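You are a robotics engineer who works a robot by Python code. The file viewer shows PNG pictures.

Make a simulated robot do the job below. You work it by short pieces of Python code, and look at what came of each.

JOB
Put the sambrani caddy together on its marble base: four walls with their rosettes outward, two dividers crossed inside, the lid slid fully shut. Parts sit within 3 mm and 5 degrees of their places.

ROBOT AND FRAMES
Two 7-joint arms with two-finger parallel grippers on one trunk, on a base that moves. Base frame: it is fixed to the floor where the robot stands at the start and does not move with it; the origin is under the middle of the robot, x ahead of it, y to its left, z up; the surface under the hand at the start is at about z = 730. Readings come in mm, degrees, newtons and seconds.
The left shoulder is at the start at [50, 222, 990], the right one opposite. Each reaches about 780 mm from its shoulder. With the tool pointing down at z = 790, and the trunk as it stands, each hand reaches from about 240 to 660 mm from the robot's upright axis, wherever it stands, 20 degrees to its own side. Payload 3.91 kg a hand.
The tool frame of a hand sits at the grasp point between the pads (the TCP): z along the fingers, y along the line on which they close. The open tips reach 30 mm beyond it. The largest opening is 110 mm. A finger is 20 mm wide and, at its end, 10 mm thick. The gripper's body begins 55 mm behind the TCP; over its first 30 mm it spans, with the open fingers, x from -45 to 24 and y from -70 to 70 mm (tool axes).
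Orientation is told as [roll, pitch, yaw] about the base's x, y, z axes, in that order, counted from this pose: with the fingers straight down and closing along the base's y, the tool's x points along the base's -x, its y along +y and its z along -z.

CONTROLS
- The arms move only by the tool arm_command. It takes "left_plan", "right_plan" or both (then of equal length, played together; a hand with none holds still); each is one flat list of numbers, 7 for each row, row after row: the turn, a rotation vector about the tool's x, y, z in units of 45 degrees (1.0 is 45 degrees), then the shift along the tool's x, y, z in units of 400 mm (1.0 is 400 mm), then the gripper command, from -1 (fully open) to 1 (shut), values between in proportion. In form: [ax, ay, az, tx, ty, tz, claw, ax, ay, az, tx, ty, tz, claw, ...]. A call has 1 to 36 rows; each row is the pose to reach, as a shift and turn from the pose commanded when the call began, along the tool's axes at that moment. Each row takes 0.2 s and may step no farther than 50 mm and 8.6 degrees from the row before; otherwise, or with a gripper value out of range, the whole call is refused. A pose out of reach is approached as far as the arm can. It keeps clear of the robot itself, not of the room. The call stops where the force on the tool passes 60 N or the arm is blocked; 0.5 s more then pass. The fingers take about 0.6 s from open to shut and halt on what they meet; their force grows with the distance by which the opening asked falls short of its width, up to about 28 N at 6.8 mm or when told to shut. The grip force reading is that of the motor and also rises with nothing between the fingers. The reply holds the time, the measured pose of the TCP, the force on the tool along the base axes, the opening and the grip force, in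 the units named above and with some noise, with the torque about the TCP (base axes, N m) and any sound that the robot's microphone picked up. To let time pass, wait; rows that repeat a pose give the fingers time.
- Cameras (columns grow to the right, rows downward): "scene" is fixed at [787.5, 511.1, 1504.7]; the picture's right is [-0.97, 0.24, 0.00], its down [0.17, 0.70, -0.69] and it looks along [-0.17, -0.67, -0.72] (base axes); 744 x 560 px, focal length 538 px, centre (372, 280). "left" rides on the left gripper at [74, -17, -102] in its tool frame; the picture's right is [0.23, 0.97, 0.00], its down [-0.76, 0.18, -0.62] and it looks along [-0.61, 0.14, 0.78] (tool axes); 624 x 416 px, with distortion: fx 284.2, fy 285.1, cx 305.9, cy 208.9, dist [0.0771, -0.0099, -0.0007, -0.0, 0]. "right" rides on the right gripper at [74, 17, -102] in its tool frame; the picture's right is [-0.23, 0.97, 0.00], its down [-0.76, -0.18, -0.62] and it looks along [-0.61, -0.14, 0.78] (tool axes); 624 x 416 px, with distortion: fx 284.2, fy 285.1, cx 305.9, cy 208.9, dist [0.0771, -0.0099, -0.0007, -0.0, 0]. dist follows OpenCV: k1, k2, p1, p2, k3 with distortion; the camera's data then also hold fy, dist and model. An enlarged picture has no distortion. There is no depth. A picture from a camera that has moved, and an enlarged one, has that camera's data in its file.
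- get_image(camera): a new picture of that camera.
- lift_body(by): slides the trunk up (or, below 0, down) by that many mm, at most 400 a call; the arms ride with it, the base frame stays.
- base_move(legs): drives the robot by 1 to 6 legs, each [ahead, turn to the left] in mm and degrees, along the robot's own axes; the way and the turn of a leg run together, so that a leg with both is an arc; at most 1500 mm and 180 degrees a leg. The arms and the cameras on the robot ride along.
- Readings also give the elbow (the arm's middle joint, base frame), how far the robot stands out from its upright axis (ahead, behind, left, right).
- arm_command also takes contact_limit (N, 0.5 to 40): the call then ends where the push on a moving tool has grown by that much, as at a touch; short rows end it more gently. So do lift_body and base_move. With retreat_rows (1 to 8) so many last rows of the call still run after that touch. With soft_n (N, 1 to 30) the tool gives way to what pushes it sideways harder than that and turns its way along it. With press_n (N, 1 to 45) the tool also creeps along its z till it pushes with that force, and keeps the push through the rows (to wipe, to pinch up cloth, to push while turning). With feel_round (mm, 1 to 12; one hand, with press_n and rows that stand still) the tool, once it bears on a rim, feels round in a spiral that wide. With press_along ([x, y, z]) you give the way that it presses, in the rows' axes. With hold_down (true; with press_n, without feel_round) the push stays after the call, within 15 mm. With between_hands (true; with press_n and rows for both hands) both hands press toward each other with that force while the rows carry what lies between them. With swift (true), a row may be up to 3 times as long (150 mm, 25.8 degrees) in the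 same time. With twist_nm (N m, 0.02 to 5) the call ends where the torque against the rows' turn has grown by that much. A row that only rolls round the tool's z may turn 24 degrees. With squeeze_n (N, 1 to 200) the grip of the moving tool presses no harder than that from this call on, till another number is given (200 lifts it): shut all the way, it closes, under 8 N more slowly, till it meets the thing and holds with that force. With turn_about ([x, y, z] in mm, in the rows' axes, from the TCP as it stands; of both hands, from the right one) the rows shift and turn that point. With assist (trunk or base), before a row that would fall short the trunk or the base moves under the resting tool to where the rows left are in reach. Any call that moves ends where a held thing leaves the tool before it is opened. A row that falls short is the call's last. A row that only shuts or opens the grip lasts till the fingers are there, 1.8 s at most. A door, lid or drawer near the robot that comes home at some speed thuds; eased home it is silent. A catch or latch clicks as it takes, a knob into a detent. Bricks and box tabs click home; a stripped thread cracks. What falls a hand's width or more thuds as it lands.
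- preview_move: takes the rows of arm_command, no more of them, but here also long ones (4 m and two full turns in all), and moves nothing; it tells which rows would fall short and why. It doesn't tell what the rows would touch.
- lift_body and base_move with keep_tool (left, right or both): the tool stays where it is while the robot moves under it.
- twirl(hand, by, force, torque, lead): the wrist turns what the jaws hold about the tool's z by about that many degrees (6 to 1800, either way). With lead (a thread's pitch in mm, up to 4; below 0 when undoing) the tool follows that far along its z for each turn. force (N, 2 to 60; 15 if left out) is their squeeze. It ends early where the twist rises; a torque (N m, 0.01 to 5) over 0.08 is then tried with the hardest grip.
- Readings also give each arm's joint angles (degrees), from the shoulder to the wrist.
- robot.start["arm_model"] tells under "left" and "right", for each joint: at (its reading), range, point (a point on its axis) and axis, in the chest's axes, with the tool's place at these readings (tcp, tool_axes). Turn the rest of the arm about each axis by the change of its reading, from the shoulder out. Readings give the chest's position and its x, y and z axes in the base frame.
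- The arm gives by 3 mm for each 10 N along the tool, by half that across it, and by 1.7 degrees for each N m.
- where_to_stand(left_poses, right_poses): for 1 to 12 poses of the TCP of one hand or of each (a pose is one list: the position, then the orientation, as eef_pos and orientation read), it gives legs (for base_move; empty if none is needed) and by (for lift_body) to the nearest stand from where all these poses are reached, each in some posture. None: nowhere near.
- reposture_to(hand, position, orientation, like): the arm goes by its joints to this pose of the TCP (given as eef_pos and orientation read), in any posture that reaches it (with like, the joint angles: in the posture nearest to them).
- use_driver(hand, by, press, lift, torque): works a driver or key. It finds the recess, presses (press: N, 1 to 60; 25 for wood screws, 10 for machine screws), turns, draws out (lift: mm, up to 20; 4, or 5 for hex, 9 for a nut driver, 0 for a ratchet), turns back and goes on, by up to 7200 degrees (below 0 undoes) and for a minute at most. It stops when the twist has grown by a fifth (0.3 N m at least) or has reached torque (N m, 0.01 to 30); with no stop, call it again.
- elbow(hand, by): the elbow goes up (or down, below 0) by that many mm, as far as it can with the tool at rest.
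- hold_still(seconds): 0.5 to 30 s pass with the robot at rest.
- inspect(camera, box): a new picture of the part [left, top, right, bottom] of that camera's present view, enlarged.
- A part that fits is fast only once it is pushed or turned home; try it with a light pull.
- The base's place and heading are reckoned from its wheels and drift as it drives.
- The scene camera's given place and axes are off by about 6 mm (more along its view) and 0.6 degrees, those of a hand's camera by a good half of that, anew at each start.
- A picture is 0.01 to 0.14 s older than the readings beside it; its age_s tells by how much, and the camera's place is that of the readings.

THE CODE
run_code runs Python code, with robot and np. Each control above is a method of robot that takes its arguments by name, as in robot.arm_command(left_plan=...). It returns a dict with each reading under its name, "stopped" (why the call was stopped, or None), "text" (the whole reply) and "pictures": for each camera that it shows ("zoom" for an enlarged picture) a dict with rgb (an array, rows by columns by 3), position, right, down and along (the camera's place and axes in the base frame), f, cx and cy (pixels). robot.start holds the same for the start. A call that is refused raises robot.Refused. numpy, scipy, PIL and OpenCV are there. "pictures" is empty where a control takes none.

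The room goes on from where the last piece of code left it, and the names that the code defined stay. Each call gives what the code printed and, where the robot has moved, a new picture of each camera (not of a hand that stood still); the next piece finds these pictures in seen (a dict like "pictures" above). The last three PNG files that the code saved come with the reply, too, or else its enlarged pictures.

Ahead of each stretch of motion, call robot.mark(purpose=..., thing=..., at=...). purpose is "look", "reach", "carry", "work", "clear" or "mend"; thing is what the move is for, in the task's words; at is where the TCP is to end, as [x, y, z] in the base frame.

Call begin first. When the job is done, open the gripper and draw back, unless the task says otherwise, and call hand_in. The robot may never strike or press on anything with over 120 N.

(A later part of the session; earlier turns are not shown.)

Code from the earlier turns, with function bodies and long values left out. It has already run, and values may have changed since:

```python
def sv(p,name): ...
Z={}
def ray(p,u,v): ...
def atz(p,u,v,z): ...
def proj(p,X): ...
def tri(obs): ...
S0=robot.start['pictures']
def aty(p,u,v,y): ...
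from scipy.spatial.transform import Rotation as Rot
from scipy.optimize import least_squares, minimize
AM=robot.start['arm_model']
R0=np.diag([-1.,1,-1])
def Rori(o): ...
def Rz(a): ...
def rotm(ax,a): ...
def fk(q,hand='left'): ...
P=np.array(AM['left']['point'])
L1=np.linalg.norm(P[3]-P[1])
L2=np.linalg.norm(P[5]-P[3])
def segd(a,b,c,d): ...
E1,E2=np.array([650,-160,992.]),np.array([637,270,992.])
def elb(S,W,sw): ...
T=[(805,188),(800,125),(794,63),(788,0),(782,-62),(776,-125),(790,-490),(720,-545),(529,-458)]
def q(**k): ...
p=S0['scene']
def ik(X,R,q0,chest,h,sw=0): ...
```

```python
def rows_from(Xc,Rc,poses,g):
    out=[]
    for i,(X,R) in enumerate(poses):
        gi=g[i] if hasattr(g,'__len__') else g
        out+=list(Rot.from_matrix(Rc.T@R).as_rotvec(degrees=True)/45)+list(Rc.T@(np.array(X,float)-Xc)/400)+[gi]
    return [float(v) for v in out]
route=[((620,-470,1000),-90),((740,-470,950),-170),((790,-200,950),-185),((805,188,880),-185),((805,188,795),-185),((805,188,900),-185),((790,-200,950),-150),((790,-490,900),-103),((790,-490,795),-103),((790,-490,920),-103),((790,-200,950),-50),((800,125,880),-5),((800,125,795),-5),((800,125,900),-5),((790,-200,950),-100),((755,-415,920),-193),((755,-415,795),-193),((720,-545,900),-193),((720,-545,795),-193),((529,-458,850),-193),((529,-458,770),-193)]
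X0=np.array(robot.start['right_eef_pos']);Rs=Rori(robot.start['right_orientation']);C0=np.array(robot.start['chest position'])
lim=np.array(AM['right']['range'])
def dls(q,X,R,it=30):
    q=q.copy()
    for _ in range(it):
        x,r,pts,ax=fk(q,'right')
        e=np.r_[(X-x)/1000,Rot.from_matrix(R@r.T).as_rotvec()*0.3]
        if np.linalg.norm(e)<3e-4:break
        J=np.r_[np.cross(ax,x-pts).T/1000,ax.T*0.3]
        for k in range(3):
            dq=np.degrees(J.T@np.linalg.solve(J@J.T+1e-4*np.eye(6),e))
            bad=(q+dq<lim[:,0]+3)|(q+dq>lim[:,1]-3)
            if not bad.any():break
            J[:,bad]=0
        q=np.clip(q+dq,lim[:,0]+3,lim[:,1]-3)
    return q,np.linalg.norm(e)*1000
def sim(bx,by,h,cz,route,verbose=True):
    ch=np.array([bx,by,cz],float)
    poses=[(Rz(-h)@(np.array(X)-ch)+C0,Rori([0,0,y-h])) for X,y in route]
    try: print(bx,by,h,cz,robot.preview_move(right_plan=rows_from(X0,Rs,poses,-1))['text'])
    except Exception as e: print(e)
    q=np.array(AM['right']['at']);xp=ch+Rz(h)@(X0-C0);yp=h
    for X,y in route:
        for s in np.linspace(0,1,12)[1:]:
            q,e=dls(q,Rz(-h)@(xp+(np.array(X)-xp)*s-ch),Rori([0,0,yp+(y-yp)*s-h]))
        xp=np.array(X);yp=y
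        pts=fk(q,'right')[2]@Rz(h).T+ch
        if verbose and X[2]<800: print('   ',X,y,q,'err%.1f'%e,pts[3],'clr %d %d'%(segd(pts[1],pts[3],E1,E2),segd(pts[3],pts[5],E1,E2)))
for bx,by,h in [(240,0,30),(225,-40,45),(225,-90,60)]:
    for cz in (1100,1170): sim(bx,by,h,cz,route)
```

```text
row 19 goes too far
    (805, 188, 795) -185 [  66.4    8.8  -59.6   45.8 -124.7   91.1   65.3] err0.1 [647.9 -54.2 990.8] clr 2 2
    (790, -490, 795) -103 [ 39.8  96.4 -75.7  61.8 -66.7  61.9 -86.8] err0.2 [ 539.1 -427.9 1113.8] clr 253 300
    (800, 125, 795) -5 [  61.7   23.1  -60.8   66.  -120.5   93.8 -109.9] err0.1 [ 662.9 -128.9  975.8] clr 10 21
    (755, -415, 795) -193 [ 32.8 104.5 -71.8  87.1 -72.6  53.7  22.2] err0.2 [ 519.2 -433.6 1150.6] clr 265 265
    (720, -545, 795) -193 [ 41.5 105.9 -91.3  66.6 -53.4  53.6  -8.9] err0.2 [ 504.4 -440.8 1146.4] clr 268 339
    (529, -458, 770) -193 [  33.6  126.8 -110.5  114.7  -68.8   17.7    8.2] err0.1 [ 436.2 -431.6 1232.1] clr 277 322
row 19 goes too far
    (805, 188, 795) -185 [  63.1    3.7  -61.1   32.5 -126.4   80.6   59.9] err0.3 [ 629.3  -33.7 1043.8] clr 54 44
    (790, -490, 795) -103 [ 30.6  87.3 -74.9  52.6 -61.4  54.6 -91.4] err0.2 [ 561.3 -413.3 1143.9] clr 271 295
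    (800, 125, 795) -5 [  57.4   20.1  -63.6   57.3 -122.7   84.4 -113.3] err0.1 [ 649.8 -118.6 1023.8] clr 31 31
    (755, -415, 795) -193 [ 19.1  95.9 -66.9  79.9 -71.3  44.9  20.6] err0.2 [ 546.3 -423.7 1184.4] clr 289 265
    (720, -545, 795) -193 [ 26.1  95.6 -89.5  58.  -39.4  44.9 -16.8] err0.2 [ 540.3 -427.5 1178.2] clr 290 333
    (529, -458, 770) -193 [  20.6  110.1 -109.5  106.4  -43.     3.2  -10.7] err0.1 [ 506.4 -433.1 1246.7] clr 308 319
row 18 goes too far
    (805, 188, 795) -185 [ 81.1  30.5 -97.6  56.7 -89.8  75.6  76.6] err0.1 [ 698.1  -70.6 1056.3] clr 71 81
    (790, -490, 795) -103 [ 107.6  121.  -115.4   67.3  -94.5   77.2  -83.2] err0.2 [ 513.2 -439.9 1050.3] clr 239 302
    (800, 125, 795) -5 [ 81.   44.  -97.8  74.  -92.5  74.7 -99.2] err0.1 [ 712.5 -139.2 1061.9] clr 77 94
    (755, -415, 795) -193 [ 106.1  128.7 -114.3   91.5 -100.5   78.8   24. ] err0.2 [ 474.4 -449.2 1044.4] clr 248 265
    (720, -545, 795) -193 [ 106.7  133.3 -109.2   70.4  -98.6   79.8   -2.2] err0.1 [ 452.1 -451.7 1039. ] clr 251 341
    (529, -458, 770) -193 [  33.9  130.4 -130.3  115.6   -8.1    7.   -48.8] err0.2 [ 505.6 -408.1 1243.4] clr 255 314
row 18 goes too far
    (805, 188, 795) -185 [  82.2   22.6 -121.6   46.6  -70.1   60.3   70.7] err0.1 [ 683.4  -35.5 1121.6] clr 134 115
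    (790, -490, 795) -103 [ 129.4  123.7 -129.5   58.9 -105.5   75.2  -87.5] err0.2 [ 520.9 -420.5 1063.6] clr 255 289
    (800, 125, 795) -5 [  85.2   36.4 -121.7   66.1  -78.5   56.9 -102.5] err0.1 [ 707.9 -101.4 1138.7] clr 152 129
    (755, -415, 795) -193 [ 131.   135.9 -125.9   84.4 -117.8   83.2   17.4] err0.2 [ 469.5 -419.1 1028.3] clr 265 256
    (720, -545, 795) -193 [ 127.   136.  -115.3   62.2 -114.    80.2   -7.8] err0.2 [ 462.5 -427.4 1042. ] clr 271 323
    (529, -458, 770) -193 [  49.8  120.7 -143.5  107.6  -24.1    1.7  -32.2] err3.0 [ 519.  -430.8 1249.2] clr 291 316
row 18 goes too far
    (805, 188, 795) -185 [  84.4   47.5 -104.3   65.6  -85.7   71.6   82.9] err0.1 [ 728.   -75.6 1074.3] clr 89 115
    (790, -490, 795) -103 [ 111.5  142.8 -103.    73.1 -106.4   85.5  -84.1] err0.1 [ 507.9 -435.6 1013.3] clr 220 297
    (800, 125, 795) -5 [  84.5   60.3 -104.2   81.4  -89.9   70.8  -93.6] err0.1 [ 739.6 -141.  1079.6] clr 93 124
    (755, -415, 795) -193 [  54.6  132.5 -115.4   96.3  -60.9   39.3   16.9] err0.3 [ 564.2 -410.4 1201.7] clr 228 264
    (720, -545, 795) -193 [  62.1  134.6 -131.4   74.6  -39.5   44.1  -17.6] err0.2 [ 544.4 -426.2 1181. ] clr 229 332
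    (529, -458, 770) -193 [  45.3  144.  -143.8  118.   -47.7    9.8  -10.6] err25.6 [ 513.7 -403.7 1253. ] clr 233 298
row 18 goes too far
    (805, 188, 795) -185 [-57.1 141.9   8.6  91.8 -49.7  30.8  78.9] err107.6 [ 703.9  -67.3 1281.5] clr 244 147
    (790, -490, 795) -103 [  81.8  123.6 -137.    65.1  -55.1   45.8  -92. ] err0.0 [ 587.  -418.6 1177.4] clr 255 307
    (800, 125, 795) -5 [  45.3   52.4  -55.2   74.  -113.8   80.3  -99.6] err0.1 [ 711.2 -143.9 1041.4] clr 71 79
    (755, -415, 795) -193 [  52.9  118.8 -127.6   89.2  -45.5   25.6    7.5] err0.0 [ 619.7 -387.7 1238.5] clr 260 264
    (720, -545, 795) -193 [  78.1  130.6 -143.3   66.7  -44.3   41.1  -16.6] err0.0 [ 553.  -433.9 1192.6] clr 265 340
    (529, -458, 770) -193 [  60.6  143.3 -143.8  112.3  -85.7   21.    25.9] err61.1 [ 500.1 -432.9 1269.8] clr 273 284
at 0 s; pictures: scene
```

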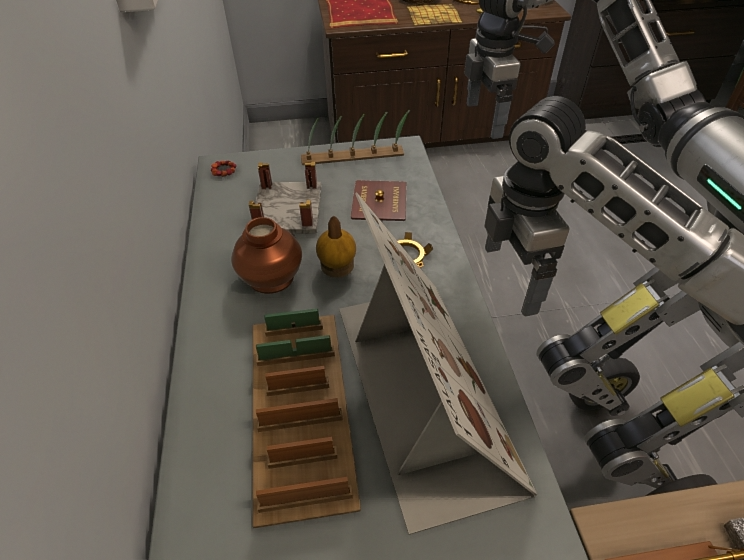

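```python
for bx,by,h in [(235,-15,38),(228,-35,45),(225,-60,52)]:
    for cz in (1150,1190):
        sim(bx,by,h,cz,route[:17],False)
        sim(bx,by,h,cz,route[:7]+route[17:],False)
print(q(right_poses=[[805,188,795,0,0,175],[776,-125,795,0,0,175],[790,-490,795,0,0,-103],[720,-545,795,0,0,167],[755,-415,795,0,0,167],[529,-458,770,0,0,167]]))
for x,y in [(900,-300),(930,-200),(900,-100),(930,-50),(960,-150),(900,-200)]:
    print(x,y,q(right_poses=[[x,y,795,0,0,175]]))
```

```text
235 -15 38 1150 right hand would fall short: row 2, 8, 9, 10, 11, 12, 13, 14, 15, 16 (row 2: joint 7 at its end (1 is at the shoulder); short by 92.0 mm and 197.0 degrees; another posture of the arm reaches the last pose; with assist the robot looks for a place from which the rows are in reach)
235 -15 38 1150 right hand would fall short: row 2 (row 2: joint 7 at its end (1 is at the shoulder); short by 92.0 mm and 197.0 degrees; another posture of the arm reaches the last pose; with assist the robot looks for a place from which the rows are in reach)
235 -15 38 1190 right hand would fall short: row 2, 8, 9, 10, 11, 12, 13, 14, 15, 16 (row 2: joint 7 at its end (1 is at the shoulder); short by 91.0 mm and 197.0 degrees; another posture of the arm reaches the last pose; with assist the robot looks for a place from which the rows are in reach)
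235 -15 38 1190 right hand would fall short: row 2 (row 2: joint 7 at its end (1 is at the shoulder); short by 91.0 mm and 197.0 degrees; another posture of the arm reaches the last pose; with assist the robot looks for a place from which the rows are in reach)
228 -35 45 1150 right hand would fall short: row 1, 2, 8, 9, 10, 11, 12, 13, 14, 15, 16 (row 1: joint 2, 6 at its end (1 is at the shoulder); short by 84.0 mm and 22.0 degrees; another posture of the arm reaches the last pose; with assist the robot looks for a place from which the rows are in reach)
228 -35 45 1150 right hand would fall short: row 1, 2 (row 1: joint 2, 6 at its end (1 is at the shoulder); short by 84.0 mm and 22.0 degrees; another posture of the arm reaches the last pose; with assist the robot looks for a place from which the rows are in reach)
228 -35 45 1190 right hand would fall short: row 1, 2, 8, 9, 10, 11, 12, 13, 14, 15, 16 (row 1: joint 2, 6 at its end (1 is at the shoulder); short by 105.0 mm and 26.0 degrees; another posture of the arm reaches the last pose; with assist the robot looks for a place from which the rows are in reach)
228 -35 45 1190 right hand would fall short: row 1, 2 (row 1: joint 2, 6 at its end (1 is at the shoulder); short by 105.0 mm and 26.0 degrees; another posture of the arm reaches the last pose; with assist the robot looks for a place from which the rows are in reach)
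225 -60 52 1150 right hand would fall short: row 1, 2, 3, 4, 5, 6, 7, 8, 16, 17 (row 1: joint 2, 6 at its end (1 is at the shoulder); short by 163.0 mm and 43.0 degrees; another posture of the arm reaches the last pose; with assist the robot looks for a place from which the rows are in reach)
225 -60 52 1150 right hand would fall short: row 1, 2, 3, 4, 5, 6, 7, 8, 9, 10, 11 (row 1: joint 2, 6 at its end (1 is at the shoulder); short by 163.0 mm and 43.0 degrees; another posture of the arm reaches the last pose; with assist the robot looks for a place from which the rows are in reach)
225 -60 52 1190 right hand would fall short: row 1, 2, 3, 4, 5, 6, 7, 8, 16, 17 (row 1: joint 2, 6 at its end (1 is at the shoulder); short by 175.0 mm and 45.0 degrees; another posture of the arm reaches the last pose; with assist the robot looks for a place from which the rows are in reach)
225 -60 52 1190 right hand would fall short: row 1, 2, 3, 4, 5, 6, 7, 8, 9, 10, 11 (row 1: joint 2, 6 at its end (1 is at the shoulder); short by 175.0 mm and 45.0 degrees; another posture of the arm reaches the last pose; with assist the robot looks for a place from which the rows are in reach)
(225, -75, 60, 0.0)
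900 -300 (225, -75, 60, 0.0)
930 -200 (225, -75, 60, 0.0)
900 -100 (225, 0, 60, 0.0)
930 -50 (225, 0, 60, 0.0)
960 -150 (225, -75, 60, 0.0)
900 -200 (225, -75, 60, 0.0)
at 0 s; pictures: scene
```

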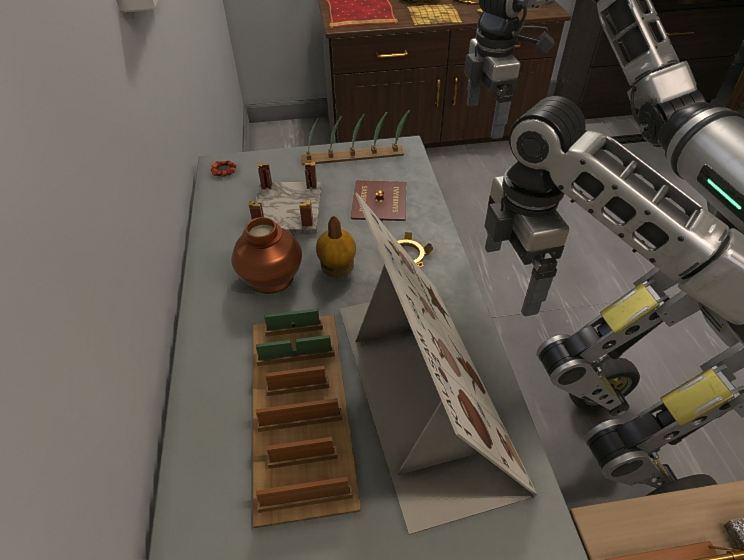

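```python
def rows_from(Xc,Rc,poses,g):
    out=[];prev=np.zeros(3)
    for i,(X,R) in enumerate(poses):
        gi=g[i] if hasattr(g,'__len__') else g
        rv=Rot.from_matrix(Rc.T@R).as_rotvec(degrees=True);n=np.linalg.norm(rv)
        if n>1e-6:
            alt=rv*(n-360)/n
            if np.linalg.norm(alt-prev)<np.linalg.norm(rv-prev): rv=alt
        prev=rv
        out+=list(rv/45)+list(Rc.T@(np.array(X,float)-Xc)/400)+[gi]
    return [float(v) for v in out]
def trip(pk,y0,pl,y1):
    return [((*pk,900),y0),((*pk,795),y0),((*pk,900),y0),((780,-250,945),(y0+y1)/2),((*pl,900),y1),((*pl,795),y1),((*pl,900),y1),((780,-250,945),(175+y1)/2)]
tA=trip((788,0),175,(720,-545),167);tB=trip((800,125),355,(755,-415),167);tC=trip((794,63),175,(790,-490),257);tD=trip((805,188),175,(690,-468),77)
tE=trip((782,-62),175,(740,-480),257);tF=trip((776,-125),175,(740,-480),167)
tL=[((740,-480,860),167),((529,-458,850),167),((529,-458,770),167),((610,-450,830),167),((740,-480,830),167)]
for bx,by,h in [(240,0,32),(235,-15,38),(228,-35,45),(225,-60,52)]:
    for cz in (1140,1190):
        for rt in ([((790,-80,1050),110)]+tA+tB,[((790,-80,1050),110)]+tC+tD[:6],[((790,-80,1050),110)]+tE+tF[:6]+tL):
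            sim(bx,by,h,cz,rt,False)
```

```text
240 0 32 1140 right hand would fall short: row 1, 2, 3, 4, 5, 6, 7, 8, 9, 10, 11, 12, 13 (row 1: joint 1, 7 at its end (1 is at the shoulder); short by 75.0 mm and 47.0 degrees; another posture of the arm reaches the last pose; with assist the robot looks for a place from which the rows are in reach)
240 0 32 1140 right hand would fall short: row 1, 2, 3, 4, 5, 6, 10, 11, 12, 13 (row 1: joint 1, 7 at its end (1 is at the shoulder); short by 75.0 mm and 47.0 degrees; another posture of the arm reaches the last pose; with assist the robot looks for a place from which the rows are in reach)
240 0 32 1140 right hand would fall short: row 1, 2, 3, 4, 5, 6 (row 1: joint 1, 7 at its end (1 is at the shoulder); short by 75.0 mm and 47.0 degrees; another posture of the arm reaches the last pose; with assist the robot looks for a place from which the rows are in reach)
240 0 32 1190 right hand would fall short: row 1, 2, 3, 4, 5, 6, 7, 8, 9, 10, 11, 12, 13 (row 1: joint 7 at its end (1 is at the shoulder); short by 105.0 mm and 49.0 degrees; another posture of the arm reaches the last pose; with assist the robot looks for a place from which the rows are in reach)
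240 0 32 1190 right hand would fall short: row 1, 2, 3, 4, 5, 6, 10, 11, 12, 13 (row 1: joint 7 at its end (1 is at the shoulder); short by 105.0 mm and 49.0 degrees; another posture of the arm reaches the last pose; with assist the robot looks for a place from which the rows are in reach)
240 0 32 1190 right hand would fall short: row 1, 2, 3, 4, 5, 6 (row 1: joint 7 at its end (1 is at the shoulder); short by 105.0 mm and 49.0 degrees; another posture of the arm reaches the last pose; with assist the robot looks for a place from which the rows are in reach)
235 -15 38 1140 right hand would fall short: row 1, 2, 3, 4, 5, 6, 7, 8, 9, 10, 11, 12 (row 1: joint 7 at its end (1 is at the shoulder); short by 78.0 mm and 43.0 degrees; another posture of the arm reaches the last pose; with assist the robot looks for a place from which the rows are in reach)
235 -15 38 1140 right hand would fall short: row 1, 2, 3, 4, 5, 6, 10, 11, 12, 13 (row 1: joint 7 at its end (1 is at the shoulder); short by 78.0 mm and 43.0 degrees; another posture of the arm reaches the last pose; with assist the robot looks for a place from which the rows are in reach)
235 -15 38 1140 right hand would fall short: row 1, 2, 3, 4, 5, 6 (row 1: joint 7 at its end (1 is at the shoulder); short by 78.0 mm and 43.0 degrees; another posture of the arm reaches the last pose; with assist the robot looks for a place from which the rows are in reach)
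235 -15 38 1190 right hand would fall short: row 1, 2, 3, 4, 5, 6, 7, 8, 9, 10, 11, 12, 13 (row 1: joint 1, 7 at its end (1 is at the shoulder); short by 103.0 mm and 43.0 degrees; another posture of the arm reaches the last pose; with assist the robot looks for a place from which the rows are in reach)
235 -15 38 1190 right hand would fall short: row 1, 2, 3, 4, 5, 6 (row 1: joint 1, 7 at its end (1 is at the shoulder); short by 103.0 mm and 43.0 degrees; another posture of the arm reaches the last pose; with assist the robot looks for a place from which the rows are in reach)
235 -15 38 1190 right hand would fall short: row 1, 2, 3, 4, 5, 6 (row 1: joint 1, 7 at its end (1 is at the shoulder); short by 103.0 mm and 43.0 degrees; another posture of the arm reaches the last pose; with assist the robot looks for a place from which the rows are in reach)
228 -35 45 1140 right hand would fall short: row 1, 2, 3, 4, 5, 6, 7, 8, 9, 10, 11, 12 (row 1: joint 7 at its end (1 is at the shoulder); short by 92.0 mm and 40.0 degrees; another posture of the arm reaches the last pose; with assist the robot looks for a place from which the rows are in reach)
228 -35 45 1140 right hand would fall short: row 1, 2, 3, 4, 5, 6, 7, 8, 9, 10, 11, 12, 13, 14, 15 (row 1: joint 7 at its end (1 is at the shoulder); short by 92.0 mm and 40.0 degrees; another posture of the arm reaches the last pose; with assist the robot looks for a place from which the rows are in reach)
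228 -35 45 1140 right hand would fall short: row 1, 2, 3, 4, 5, 6 (row 1: joint 7 at its end (1 is at the shoulder); short by 92.0 mm and 40.0 degrees; another posture of the arm reaches the last pose; with assist the robot looks for a place from which the rows are in reach)
228 -35 45 1190 right hand would fall short: row 1, 2, 3, 4, 5, 6, 7, 8, 9, 10, 11, 12 (row 1: joint 7 at its end (1 is at the shoulder); short by 115.0 mm and 40.0 degrees; another posture of the arm reaches the last pose; with assist the robot looks for a place from which the rows are in reach)
228 -35 45 1190 right hand would fall short: row 1, 2, 3, 4, 5, 6, 7, 8, 9, 10, 11, 12, 13, 14, 15 (row 1: joint 7 at its end (1 is at the shoulder); short by 115.0 mm and 40.0 degrees; another posture of the arm reaches the last pose; with assist the robot looks for a place from which the rows are in reach)
228 -35 45 1190 right hand would fall short: row 1, 2, 3, 4, 5, 6 (row 1: joint 7 at its end (1 is at the shoulder); short by 115.0 mm and 40.0 degrees; another posture of the arm reaches the last pose; with assist the robot looks for a place from which the rows are in reach)
225 -60 52 1140 right hand would fall short: row 1, 2, 3, 4, 5, 6, 7, 8, 9, 10, 11, 12 (row 1: joint 7 at its end (1 is at the shoulder); short by 106.0 mm and 34.0 degrees; another posture of the arm reaches the last pose; with assist the robot looks for a place from which the rows are in reach)
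225 -60 52 1140 right hand would fall short: row 1, 2, 3, 4, 5, 6, 7, 8, 9, 10, 11, 12, 13, 14, 15 (row 1: joint 7 at its end (1 is at the shoulder); short by 106.0 mm and 34.0 degrees; another posture of the arm reaches the last pose; with assist the robot looks for a place from which the rows are in reach)
225 -60 52 1140 right hand would fall short: row 1, 2, 3, 4, 5, 6, 7, 8, 9, 10, 11, 12, 13, 14, 15, 16, 17, 18, 19, 20 (row 1: joint 7 at its end (1 is at the shoulder); short by 106.0 mm and 34.0 degrees; another posture of the arm reaches the last pose; with assist the robot looks for a place from which the rows are in reach)
225 -60 52 1190 right hand would fall short: row 1, 2, 3, 4, 5, 6, 7, 8, 9, 10, 11, 12 (row 1: joint 7 at its end (1 is at the shoulder); short by 126.0 mm and 34.0 degrees; another posture of the arm reaches the last pose; with assist the robot looks for a place from which the rows are in reach)
225 -60 52 1190 right hand would fall short: row 1, 2, 3, 4, 5, 6, 7, 8, 9, 10, 11, 12, 13, 14, 15 (row 1: joint 7 at its end (1 is at the shoulder); short by 126.0 mm and 34.0 degrees; another posture of the arm reaches the last pose; with assist the robot looks for a place from which the rows are in reach)
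225 -60 52 1190 right hand would fall short: row 1, 2, 3, 4, 5, 6, 7, 8, 9, 10, 11, 12, 13, 14, 15, 16, 17, 18, 19, 20 (row 1: joint 7 at its end (1 is at the shoulder); short by 126.0 mm and 34.0 degrees; another posture of the arm reaches the last pose; with assist the robot looks for a place from which the rows are in reach)
at 0 s; pictures: scene
```

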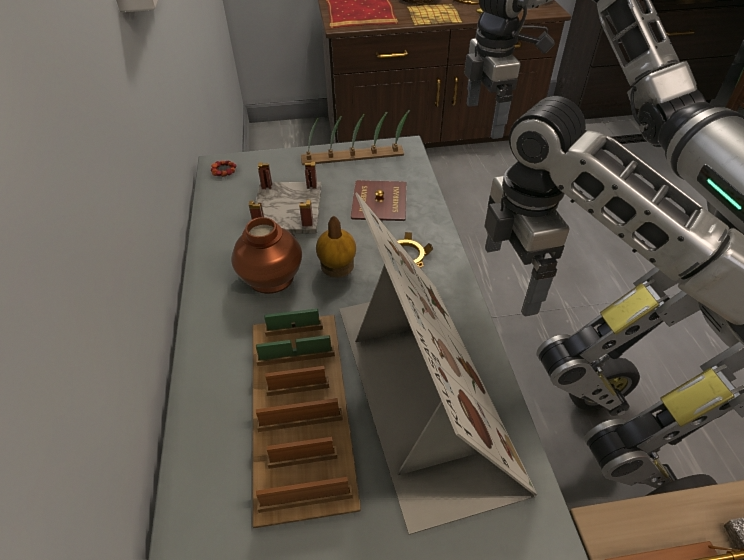

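```python
import re
def pv(bx,by,h,cz,route):
    ch=np.array([bx,by,cz],float)
    poses=[(Rz(-h)@(np.array(X)-ch)+C0,Rori([0,0,y-h])) for X,y in route]
    try: t=robot.preview_move(right_plan=rows_from(X0,Rs,poses,-1))['text']
    except Exception as e: t=str(e)
    print(bx,by,h,cz,t.replace('right hand would fall short: ','').replace(' (1 is at the shoulder)','').split('; another')[0].split('; with assist')[0])
for bx,by,h in [(240,0,32),(235,-15,38),(228,-35,45),(225,-60,52)]:
    for cz in (1140,1190):
        for rt in ([((790,50,1050),370)]+tB+tA,[((790,-80,1050),290)]+tC+tD[:6],[((790,-80,1050),290)]+tE+tF[:6]+tL):
            pv(bx,by,h,cz,rt)
```

```text
240 0 32 1140 row 2, 3, 4, 5 (row 2: joint 1, 2 at its end; short by 72.0 mm and 7.0 degrees
240 0 32 1140 row 3, 4, 10, 11, 12, 13 (row 3: joint 1, 2 at its end; short by 100.0 mm and 0.0 degrees
240 0 32 1140 every row is in reach
240 0 32 1190 row 2, 3, 4, 5, 11, 12 (row 2: joint 1, 2 at its end; short by 95.0 mm and 9.0 degrees
240 0 32 1190 row 2, 3, 4, 10, 11, 12, 13 (row 2: joint 1, 2 at its end; short by 26.0 mm and 13.0 degrees
240 0 32 1190 row 3, 4, 11 (row 3: joint 1, 2 at its end; short by 39.0 mm and 0.0 degrees
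235 -15 38 1140 row 2, 3, 4, 11 (row 2: joint 1, 2 at its end; short by 27.0 mm and 2.0 degrees
235 -15 38 1140 row 3, 4 (row 3: joint 1, 2 at its end; short by 54.0 mm and 0.0 degrees
235 -15 38 1140 every row is in reach
235 -15 38 1190 row 2, 3, 4, 5, 11, 12 (row 2: joint 1, 2 at its end; short by 57.0 mm and 5.0 degrees
235 -15 38 1190 row 3, 4, 10, 11, 12, 13 (row 3: joint 1, 2 at its end; short by 104.0 mm and 0.0 degrees
235 -15 38 1190 row 3, 11 (row 3: joint 1, 2 at its end; short by 22.0 mm and 0.0 degrees
228 -35 45 1140 row 3, 4 (row 3: joint 1, 2 at its end; short by 83.0 mm and 0.0 degrees
228 -35 45 1140 row 3, 10, 11, 12 (row 3: joint 1, 2 at its end; short by 19.0 mm and 0.0 degrees
228 -35 45 1140 every row is in reach
228 -35 45 1190 row 2, 3, 4, 11 (row 2: joint 1, 2 at its end; short by 20.0 mm and 2.0 degrees
228 -35 45 1190 row 3, 4, 10, 11, 12, 13 (row 3: joint 1, 2 at its end; short by 69.0 mm and 0.0 degrees
228 -35 45 1190 row 3, 18 (row 3: joint 1 at its end; short by 10.0 mm and 0.0 degrees
225 -60 52 1140 row 3, 4 (row 3: joint 1, 2 at its end; short by 47.0 mm and 0.0 degrees
225 -60 52 1140 row 10, 11, 12 (row 10: joint 1, 2 at its end; short by 18.0 mm and 2.0 degrees
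225 -60 52 1140 every row is in reach
225 -60 52 1190 row 3, 4, 11 (row 3: joint 1, 2 at its end; short by 95.0 mm and 0.0 degrees
225 -60 52 1190 row 3, 4, 10, 11, 12 (row 3: joint 1, 2 at its end; short by 47.0 mm and 0.0 degrees
225 -60 52 1190 row 18 (row 18: joint 2, 3 at its end; short by 22.0 mm and 0.0 degrees
at 0 s; pictures: scene
```

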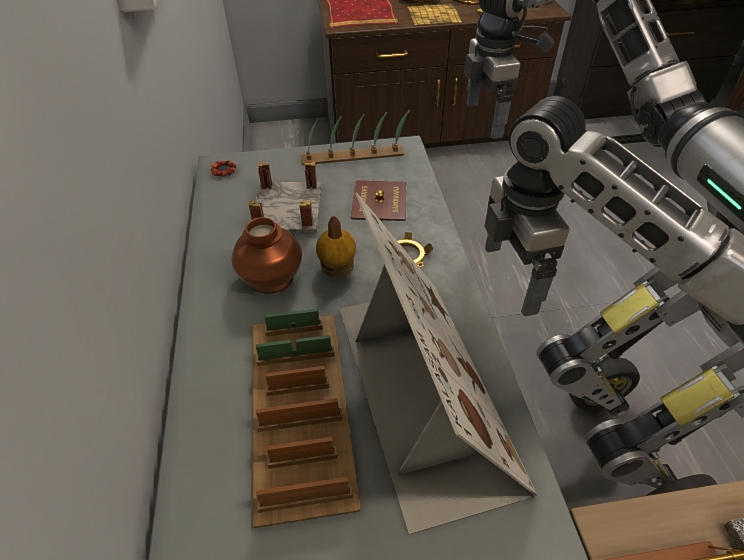

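```python
for bx,by,h in [(225,-60,52),(225,-30,52),(225,-80,60),(225,-50,60),(222,-80,68)]:
    for cz in (1060,1100):
        for rt in ([((790,50,1050),370)]+tB+tA,[((790,-80,1050),290)]+tC+tD[:6],[((790,-80,1050),290)]+tE+tF[:6]+tL):
            pv(bx,by,h,cz,rt)
```

```text
225 -60 52 1060 every row is in reach
225 -60 52 1060 row 11, 12, 14 (row 11: joint 1, 2 at its end; short by 59.0 mm and 0.0 degrees
225 -60 52 1060 every row is in reach
225 -60 52 1100 row 3 (row 3: joint 1, 2 at its end; short by 6.0 mm and 0.0 degrees
225 -60 52 1100 row 11, 12 (row 11: joint 1, 2 at its end; short by 100.0 mm and 0.0 degrees
225 -60 52 1100 every row is in reach
225 -30 52 1060 every row is in reach
225 -30 52 1060 row 11, 15 (row 11: joint 1, 2 at its end; short by 8.0 mm and 0.0 degrees
225 -30 52 1060 every row is in reach
225 -30 52 1100 every row is in reach
225 -30 52 1100 row 11, 12 (row 11: joint 1, 2 at its end; short by 47.0 mm and 0.0 degrees
225 -30 52 1100 every row is in reach
225 -80 60 1060 row 7, 8, 14, 15, 16, 17 (row 7: joint 2, 6 at its end; short by 76.0 mm and 0.0 degrees
225 -80 60 1060 row 14, 15 (row 14: joint 2, 6 at its end; short by 117.0 mm and 23.0 degrees
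225 -80 60 1060 row 7, 8, 14, 15, 16, 17, 18, 19, 20 (row 7: joint 2, 6 at its end; short by 105.0 mm and 0.0 degrees
225 -80 60 1100 every row is in reach
225 -80 60 1100 every row is in reach
225 -80 60 1100 row 18 (row 18: joint 2, 3 at its end; short by 29.0 mm and 0.0 degrees
225 -50 60 1060 row 7, 8, 17 (row 7: joint 2, 6 at its end; short by 70.0 mm and 0.0 degrees
225 -50 60 1060 row 14, 15 (row 14: joint 2, 6 at its end; short by 128.0 mm and 26.0 degrees
225 -50 60 1060 row 7, 8, 15, 16, 17, 18, 19, 20 (row 7: joint 2, 6 at its end; short by 47.0 mm and 0.0 degrees
225 -50 60 1100 every row is in reach
225 -50 60 1100 row 14, 15 (row 14: joint 2, 6 at its end; short by 146.0 mm and 29.0 degrees
225 -50 60 1100 row 18 (row 18: joint 2, 3 at its end; short by 68.0 mm and 0.0 degrees
222 -80 68 1060 row 6, 7, 8, 9, 14, 15, 16, 17 (row 6: joint 2, 6 at its end; short by 110.0 mm and 59.0 degrees
222 -80 68 1060 row 9, 14, 15 (row 9: joint 2, 6 at its end; short by 159.0 mm and 27.0 degrees
222 -80 68 1060 row 6, 7, 8, 9, 14, 15, 16, 17, 18, 19, 20 (row 6: joint 2, 6 at its end; short by 174.0 mm and 30.0 degrees
222 -80 68 1100 every row is in reach
222 -80 68 1100 row 6, 7, 8, 9, 10, 14, 15 (row 6: joint 2, 6 at its end; short by 171.0 mm and 29.0 degrees
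222 -80 68 1100 row 6, 7, 8, 9, 14, 15, 16, 17, 18, 19, 20 (row 6: joint 2, 6 at its end; short by 191.0 mm and 33.0 degrees
at 0 s; pictures: scene
```

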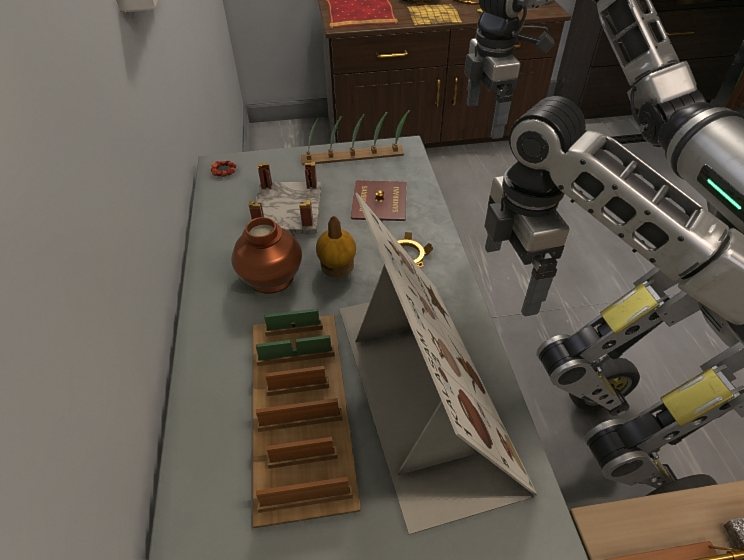

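```python
for bx,by,h in [(225,-80,58),(225,-60,57),(228,-50,55),(225,-100,61)]:
    for cz in (1075,1090):
        for rt in ([((790,50,1050),370)]+tB+tA,[((790,-80,1050),290)]+tC+tD[:6],[((790,-80,1050),290)]+tE+tF[:6]+tL):
            pv(bx,by,h,cz,rt)
def drive(legs,x=1.8,y=0.4,h=-0.1):
    tr=[]
    for a,t in legs:
        for i in range(50):
            x+=a/50*np.cos(np.radians(h+t/100));y+=a/50*np.sin(np.radians(h+t/100));h+=t/50;tr.append((x,y,h))
    return np.array(tr)
for legs in ([[0,-19],[236,0],[0,78]],[[110,-38],[85,0],[60,97]],[[170,-46],[80,105]]): print(drive(legs)[-1])
```

```text
225 -80 58 1075 row 17 (row 17: joint 2, 6 at its end; short by 272.0 mm and 3.0 degrees
225 -80 58 1075 row 14, 15 (row 14: joint 2, 6 at its end; short by 101.0 mm and 20.0 degrees
225 -80 58 1075 every row is in reach
225 -80 58 1090 every row is in reach
225 -80 58 1090 row 14, 15 (row 14: joint 2, 6 at its end; short by 108.0 mm and 22.0 degrees
225 -80 58 1090 row 18 (row 18: joint 3 at its end; short by 5.0 mm and 0.0 degrees
225 -60 57 1075 every row is in reach
225 -60 57 1075 row 14, 15 (row 14: joint 2, 6 at its end; short by 96.0 mm and 19.0 degrees
225 -60 57 1075 every row is in reach
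225 -60 57 1090 every row is in reach
225 -60 57 1090 row 14, 15 (row 14: joint 2, 6 at its end; short by 101.0 mm and 20.0 degrees
225 -60 57 1090 every row is in reach
228 -50 55 1075 every row is in reach
228 -50 55 1075 row 14, 15 (row 14: joint 2, 6 at its end; short by 78.0 mm and 16.0 degrees
228 -50 55 1075 every row is in reach
228 -50 55 1090 every row is in reach
228 -50 55 1090 row 14, 15 (row 14: joint 2, 6 at its end; short by 87.0 mm and 17.0 degrees
228 -50 55 1090 every row is in reach
225 -100 61 1075 row 7, 8, 14, 15, 16, 17 (row 7: joint 2, 6 at its end; short by 105.0 mm and 0.0 degrees
225 -100 61 1075 row 14, 15 (row 14: joint 2, 6 at its end; short by 125.0 mm and 25.0 degrees
225 -100 61 1075 row 6, 7, 8, 9, 14, 15, 16, 17, 18, 19, 20 (row 6: joint 2, 6 at its end; short by 69.0 mm and 12.0 degrees
225 -100 61 1090 row 14, 15, 16, 17 (row 14: joint 2, 6 at its end; short by 160.0 mm and 2.0 degrees
225 -100 61 1090 row 14, 15 (row 14: joint 2, 6 at its end; short by 131.0 mm and 26.0 degrees
225 -100 61 1090 row 6, 7, 8, 9, 14, 15, 16, 17, 18, 19, 20 (row 6: joint 2, 6 at its end; short by 82.0 mm and 14.0 degrees
[224.8 -76.8  58.9]
[223.  -77.8  58.9]
[222.8 -56.8  58.9]
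at 0 s; pictures: scene
```

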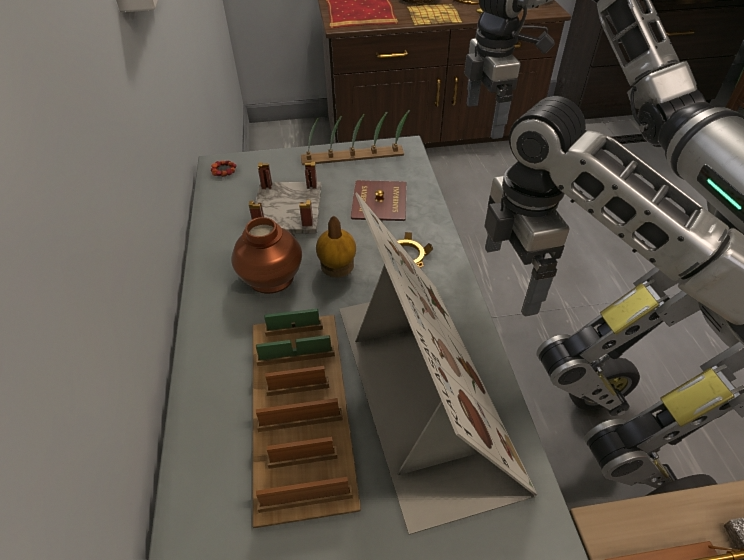

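```python
def st(r):
    print('stop:',r['stopped'])
    for k in ('t','right_eef_pos','right_orientation','right_ft_force','right_moment','right_gripper_width','right_grip_force','right_joint angles','right_elbow','chest position','robot x, y, heading'):
        if k in r: print('  ',k,r[k])
    for l in r['text'].split('\n'):
        if 'sound' in l or 'heard' in l or 'short' in l: print('  !!',l)
robot.mark(purpose='reach',thing='walls in the rack',at=[695,82,1110])
r=robot.lift_body(by=105);st(r)
r=robot.base_move(legs=[[50,-18],[183,0]]);print(r['text'])
```

```text
stop: None
   t 1.9
   right_eef_pos [374.0, -321.7, 1109.3]
   right_orientation [0.1, 0.0, -0.1]
   right_ft_force [0.4, -0.4, -0.5]
   right_moment [0.0, 0.02, -0.01]
   right_gripper_width 109.9
   right_grip_force 0.1
   right_joint angles [-14.4, 128.9, 30.2, 103.0, -50.9, 91.2, -151.1]
   right_elbow [115.5, -448.0, 1281.0]
   chest position [0.8, 0.9, 1096.8]
   robot x, y, heading [1.8, 0.4, -0.1]
t: 4.6
left_eef_pos: [721.2, -143.4, 1116.9]
left_orientation: [0.0, 0.1, -17.9]
left_ft_force: [0.3, -1.1, -0.1]
left_moment: [0.03, 0.02, -0.01]
left_gripper_width: 110.2
left_grip_force: 0.1
left_joint angles: [110.7, 15.3, -82.3, 64.6, -76.8, 110.1, -127.0]
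left_elbow: [617.7, 106.1, 1201.0]
right_eef_pos: [479.4, -484.9, 1109.2]
right_orientation: [0.0, 0.0, -17.8]
right_ft_force: [-0.1, -0.4, -0.6]
right_moment: [0.0, -0.02, -0.03]
right_gripper_width: 109.9
right_grip_force: 0.1
right_joint angles: [-14.4, 129.0, 30.2, 103.0, -50.9, 91.3, -151.1]
right_elbow: [193.8, -523.0, 1282.1]
trunk travel left (down, up): [-338.0, 145.0]
robot x, y, heading: [220.9, -62.2, -17.7]
stands out: [548.0, 293.0, 349.0, 521.0]
chest position: [221.0, -62.3, 1096.5]
chest axes: [[0.9514, -0.3079, -0.0002], [0.3079, 0.9514, 0.0], [0.0002, -0.0001, 1.0]]
at 5 s; pictures: scene, right, left
```

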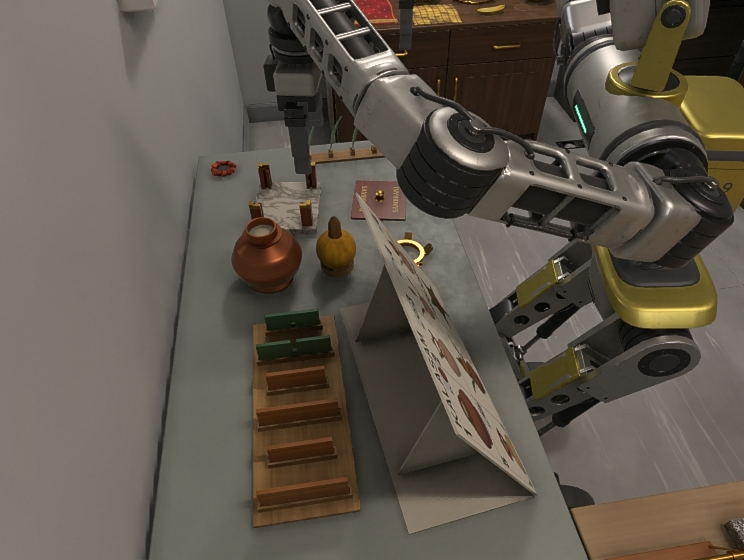

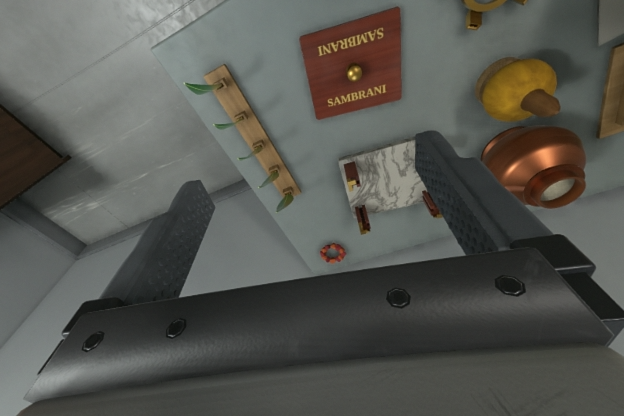

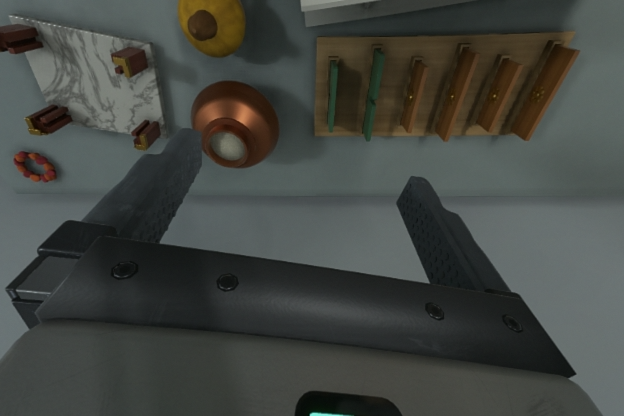

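```python
S1=dict(seen)
def zoom(nm,cam,box,save=True):
    p=robot.inspect(camera=cam,box=[int(b) for b in box])['pictures']['zoom'];Z[nm]=p
    if save: sv(p,nm+'.png')
    return p
zoom('lid1','right',[280,0,430,125],False)
zoom('rack1','left',[300,0,590,160]);zoom('base1','left',[0,5,180,160]);zoom('base1r','right',[325,135,455,240])
print(tri([(S0['scene'],356,194),(S1['left'],302,11)]))
print('pot',tri([(S0['scene'],261,229),(S1['left'],227,142),(S1['right'],555,187)]))
print('coco',tri([(S0['scene'],334,216),(S1['left'],198,26),(S1['right'],556,107)]))
```

```text
(array([ 656.9, -138.2, 1007.2]), [5.0, 5.0])
pot (array([ 805.4, -261.6,  859.7]), [3.9, 5.9, 3.5])
coco (array([ 673.4, -256.3,  866.1]), [6.6, 8.5, 4.9])
at 5 s; pictures: rack1.png, base1.png, base1r.png
```

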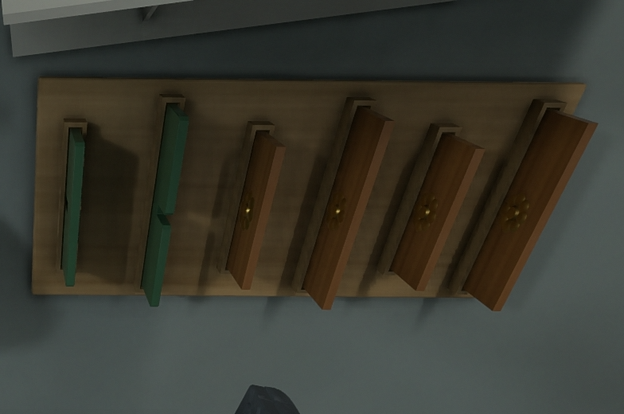

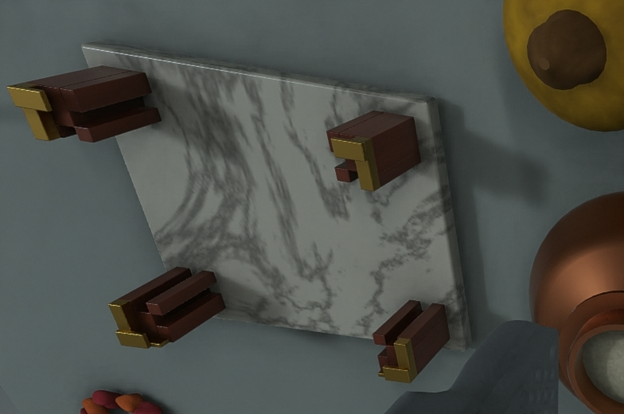

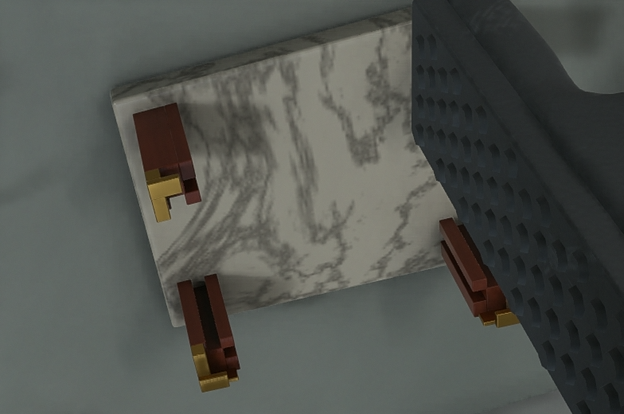

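```python
zoom('L_nr','left',[0,5,75,65]);zoom('L_nl','left',[85,30,175,90],False);zoom('L_fr','left',[5,90,95,150]);zoom('L_fl','left',[100,105,190,165],False)
zoom('L_w4','left',[480,25,600,145])
r=robot.base_move(legs=[[0,76]]);print(r['text'])
```

```text
t: 11.8
left_eef_pos: [549.7, 321.2, 1115.0]
left_orientation: [0.0, 0.1, 40.5]
left_ft_force: [-0.7, 0.9, -0.1]
left_moment: [0.01, 0.02, 0.03]
left_gripper_width: 110.2
left_grip_force: 0.1
left_joint angles: [110.7, 15.3, -82.3, 64.5, -76.8, 110.1, -127.1]
left_elbow: [282.5, 360.0, 1200.4]
right_eef_pos: [715.4, -65.5, 1110.2]
right_orientation: [0.2, 0.1, 40.5]
right_ft_force: [0.1, -0.2, -0.5]
right_moment: [0.02, 0.06, -0.02]
right_gripper_width: 109.9
right_grip_force: 0.1
right_joint angles: [-14.5, 129.0, 30.2, 103.0, -50.9, 91.3, -151.1]
right_elbow: [598.5, -325.5, 1280.9]
trunk travel left (down, up): [-338.0, 145.0]
robot x, y, heading: [226.1, -61.7, 40.7]
stands out: [548.0, 293.0, 349.0, 521.0]
chest position: [220.8, -62.2, 1096.5]
chest axes: [[0.7606, 0.6493, 0.0], [-0.6493, 0.7606, 0.0], [0.0, 0.0, 1.0]]
stops so far: 1
stopped in leg 1: the robot was blocked (the scanner: something stands in the base's way); the commanded pose is now the measured one
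at 12 s; pictures: scene, right, left, L_nr.png, L_fr.png, L_w4.png
```

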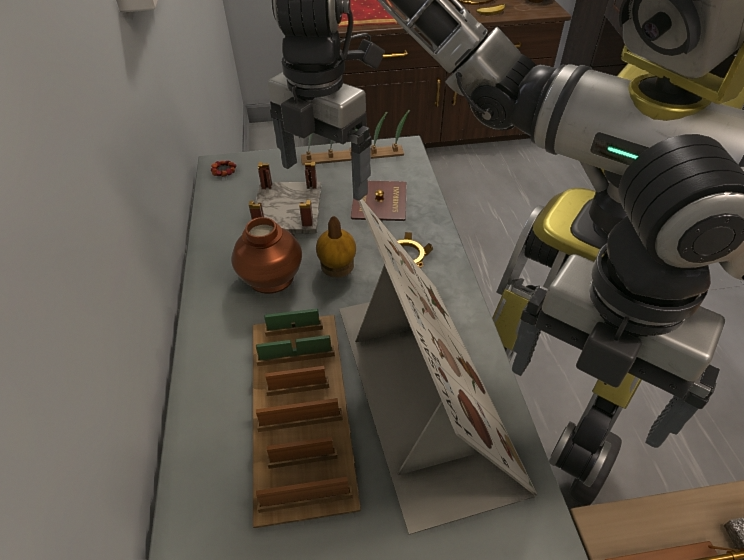

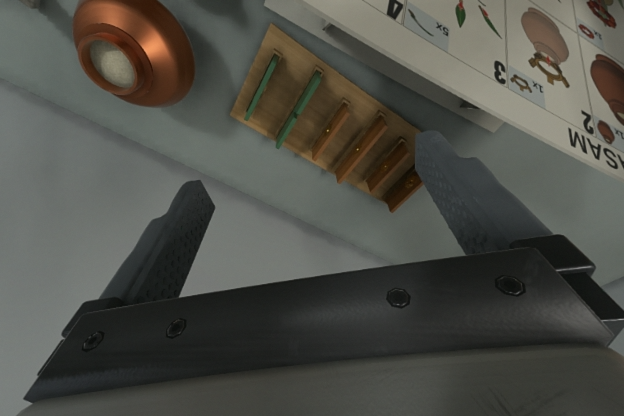

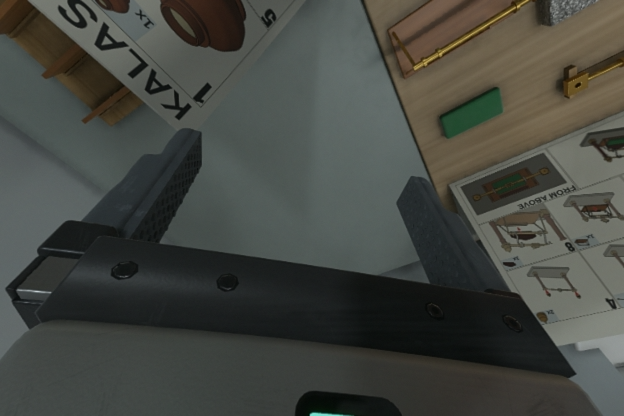

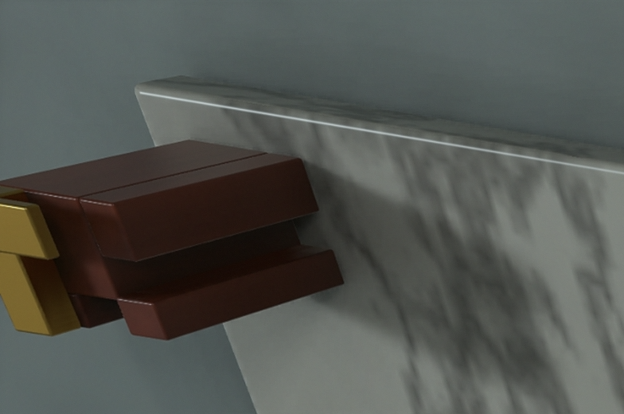

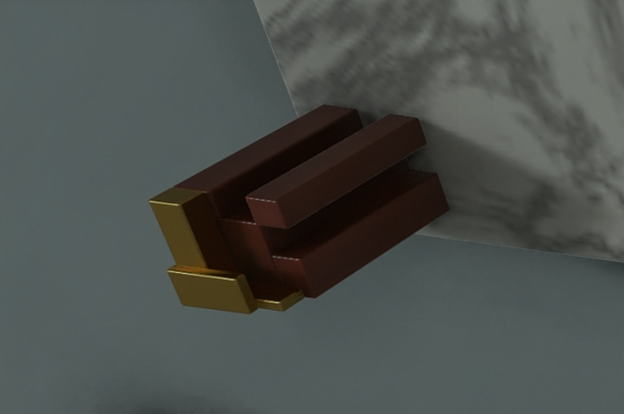

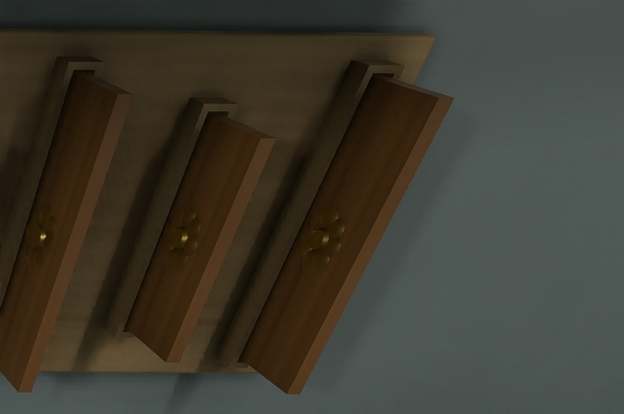

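```python
S2=dict(seen);last=r
zoom('rack2a','right',[235,40,355,170]);zoom('rack2b','right',[315,95,435,220]);zoom('r3','scene',[245,425,360,515])
```

```text
at 12 s; pictures: rack2a.png, rack2b.png, r3.png
```

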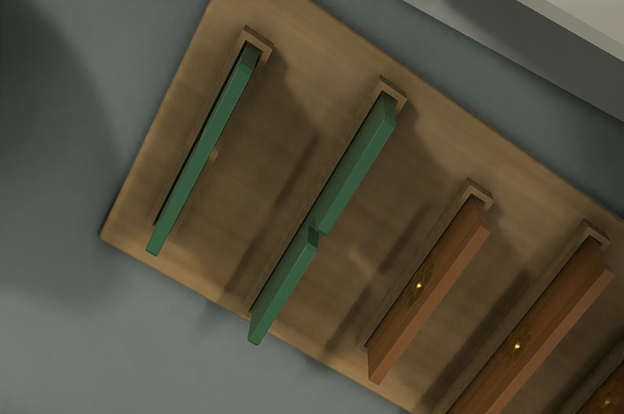

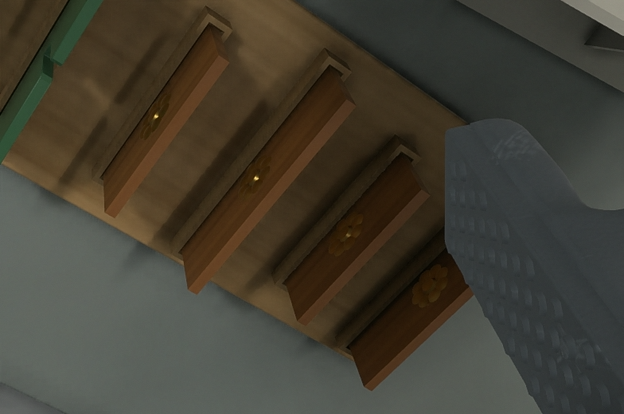

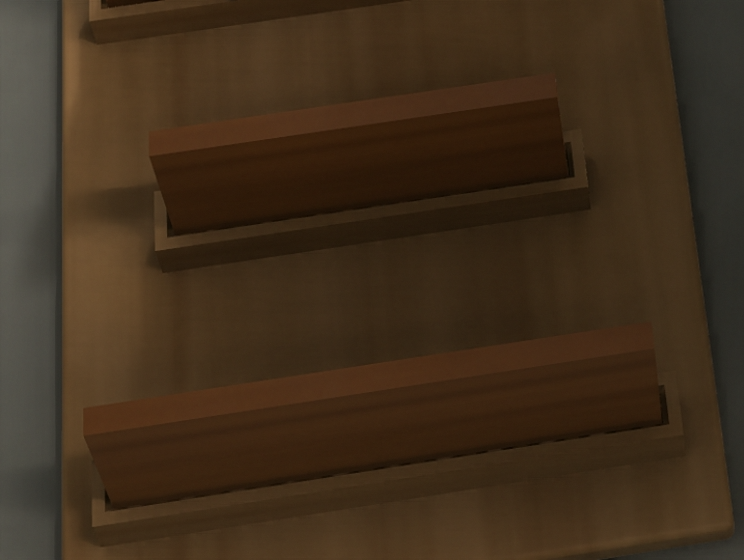

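```python
obs={
'D1n':[('r1',541,74),('rack1',77,130),('rack2a',253,51)],
'D1f':[('r1',148,121),('rack1',70,286),('rack2a',152,252)],
'D2n':[('r1',629,272),('rack1',184,112),('rack2a',389,119)],
'D2f':[('r1',85,340),('rack1',154,306),('rack2a',255,343)],
'W1n':[('r2',536,59),('rack1',280,146),('rack2a',486,225),('rack2b',224,55)],
'W1f':[('r2',138,111),('rack1',246,289),('rack2a',374,381),('rack2b',110,215)],
'W2n':[('r2',627,279),('rack1',388,120),('rack2b',351,101)],
'W2f':[('r2',74,355),('rack1',326,309),('rack2b',193,290)],
'W3n':[('r3',556,86),('rack1',479,149),('rack2b',425,192)],
'W3f':[('r3',150,143),('rack1',420,290),('rack2b',304,324)],
'W4n':[('r3',653,335),('rack1',593,123)],
'W4f':[('r3',84,421),('rack1',497,310),('rack2b',369,388)],
'Bnr':[('base',574,179),('base1',82,46),('base1r',111,100),('rb',201,316)],
'Bnl':[('base',549,444),('base1',429,100),('rb',458,318)],
'Bfr':[('base',232,181),('base1r',174,327)],
}
for k,o in obs.items(): print(k,*tri([(Z[n],u,v) for n,u,v in o]))
```

```text
D1n [ 734.2 -100.5  801.1] [1.7, 5.5, 5.8]
D1f [ 826.5 -107.1  805.2] [4.6, 6.1, 5.9]
D2n [728.8 -39.5 802. ] [5.4, 5.2, 6.4]
D2f [846.6 -49.3 803.5] [4.6, 6.9, 6.6]
W1n [749.7  19.9 804.3] [6.7, 7.6, 3.7, 3.8]
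W1f [839.2  12.4 805.5] [5.4, 7.9, 3.8, 4.3]
W2n [740.6  80.2 800.9] [6.8, 7.0, 6.1]
W2f [859.2  69.6 801.3] [4.9, 6.7, 6.0]
W3n [761.1 139.4 799.8] [7.2, 7.4, 6.0]
W3f [850.5 131.6 801. ] [5.3, 7.6, 6.7]
W4n [750.7 199.2 793.5] [6.3, 6.3]
W4f [870.9 190.5 799.1] [5.2, 7.3, 6.2]
Bnr [ 660.1 -520.6  757.9] [6.8, 7.0, 4.6, 3.1]
Bnl [ 697.5 -356.2  760.1] [4.7, 6.0, 2.3]
Bfr [ 793.4 -556.5  760.9] [1.6, 1.6]
at 12 s; pictures: none, as the robot has not moved
```

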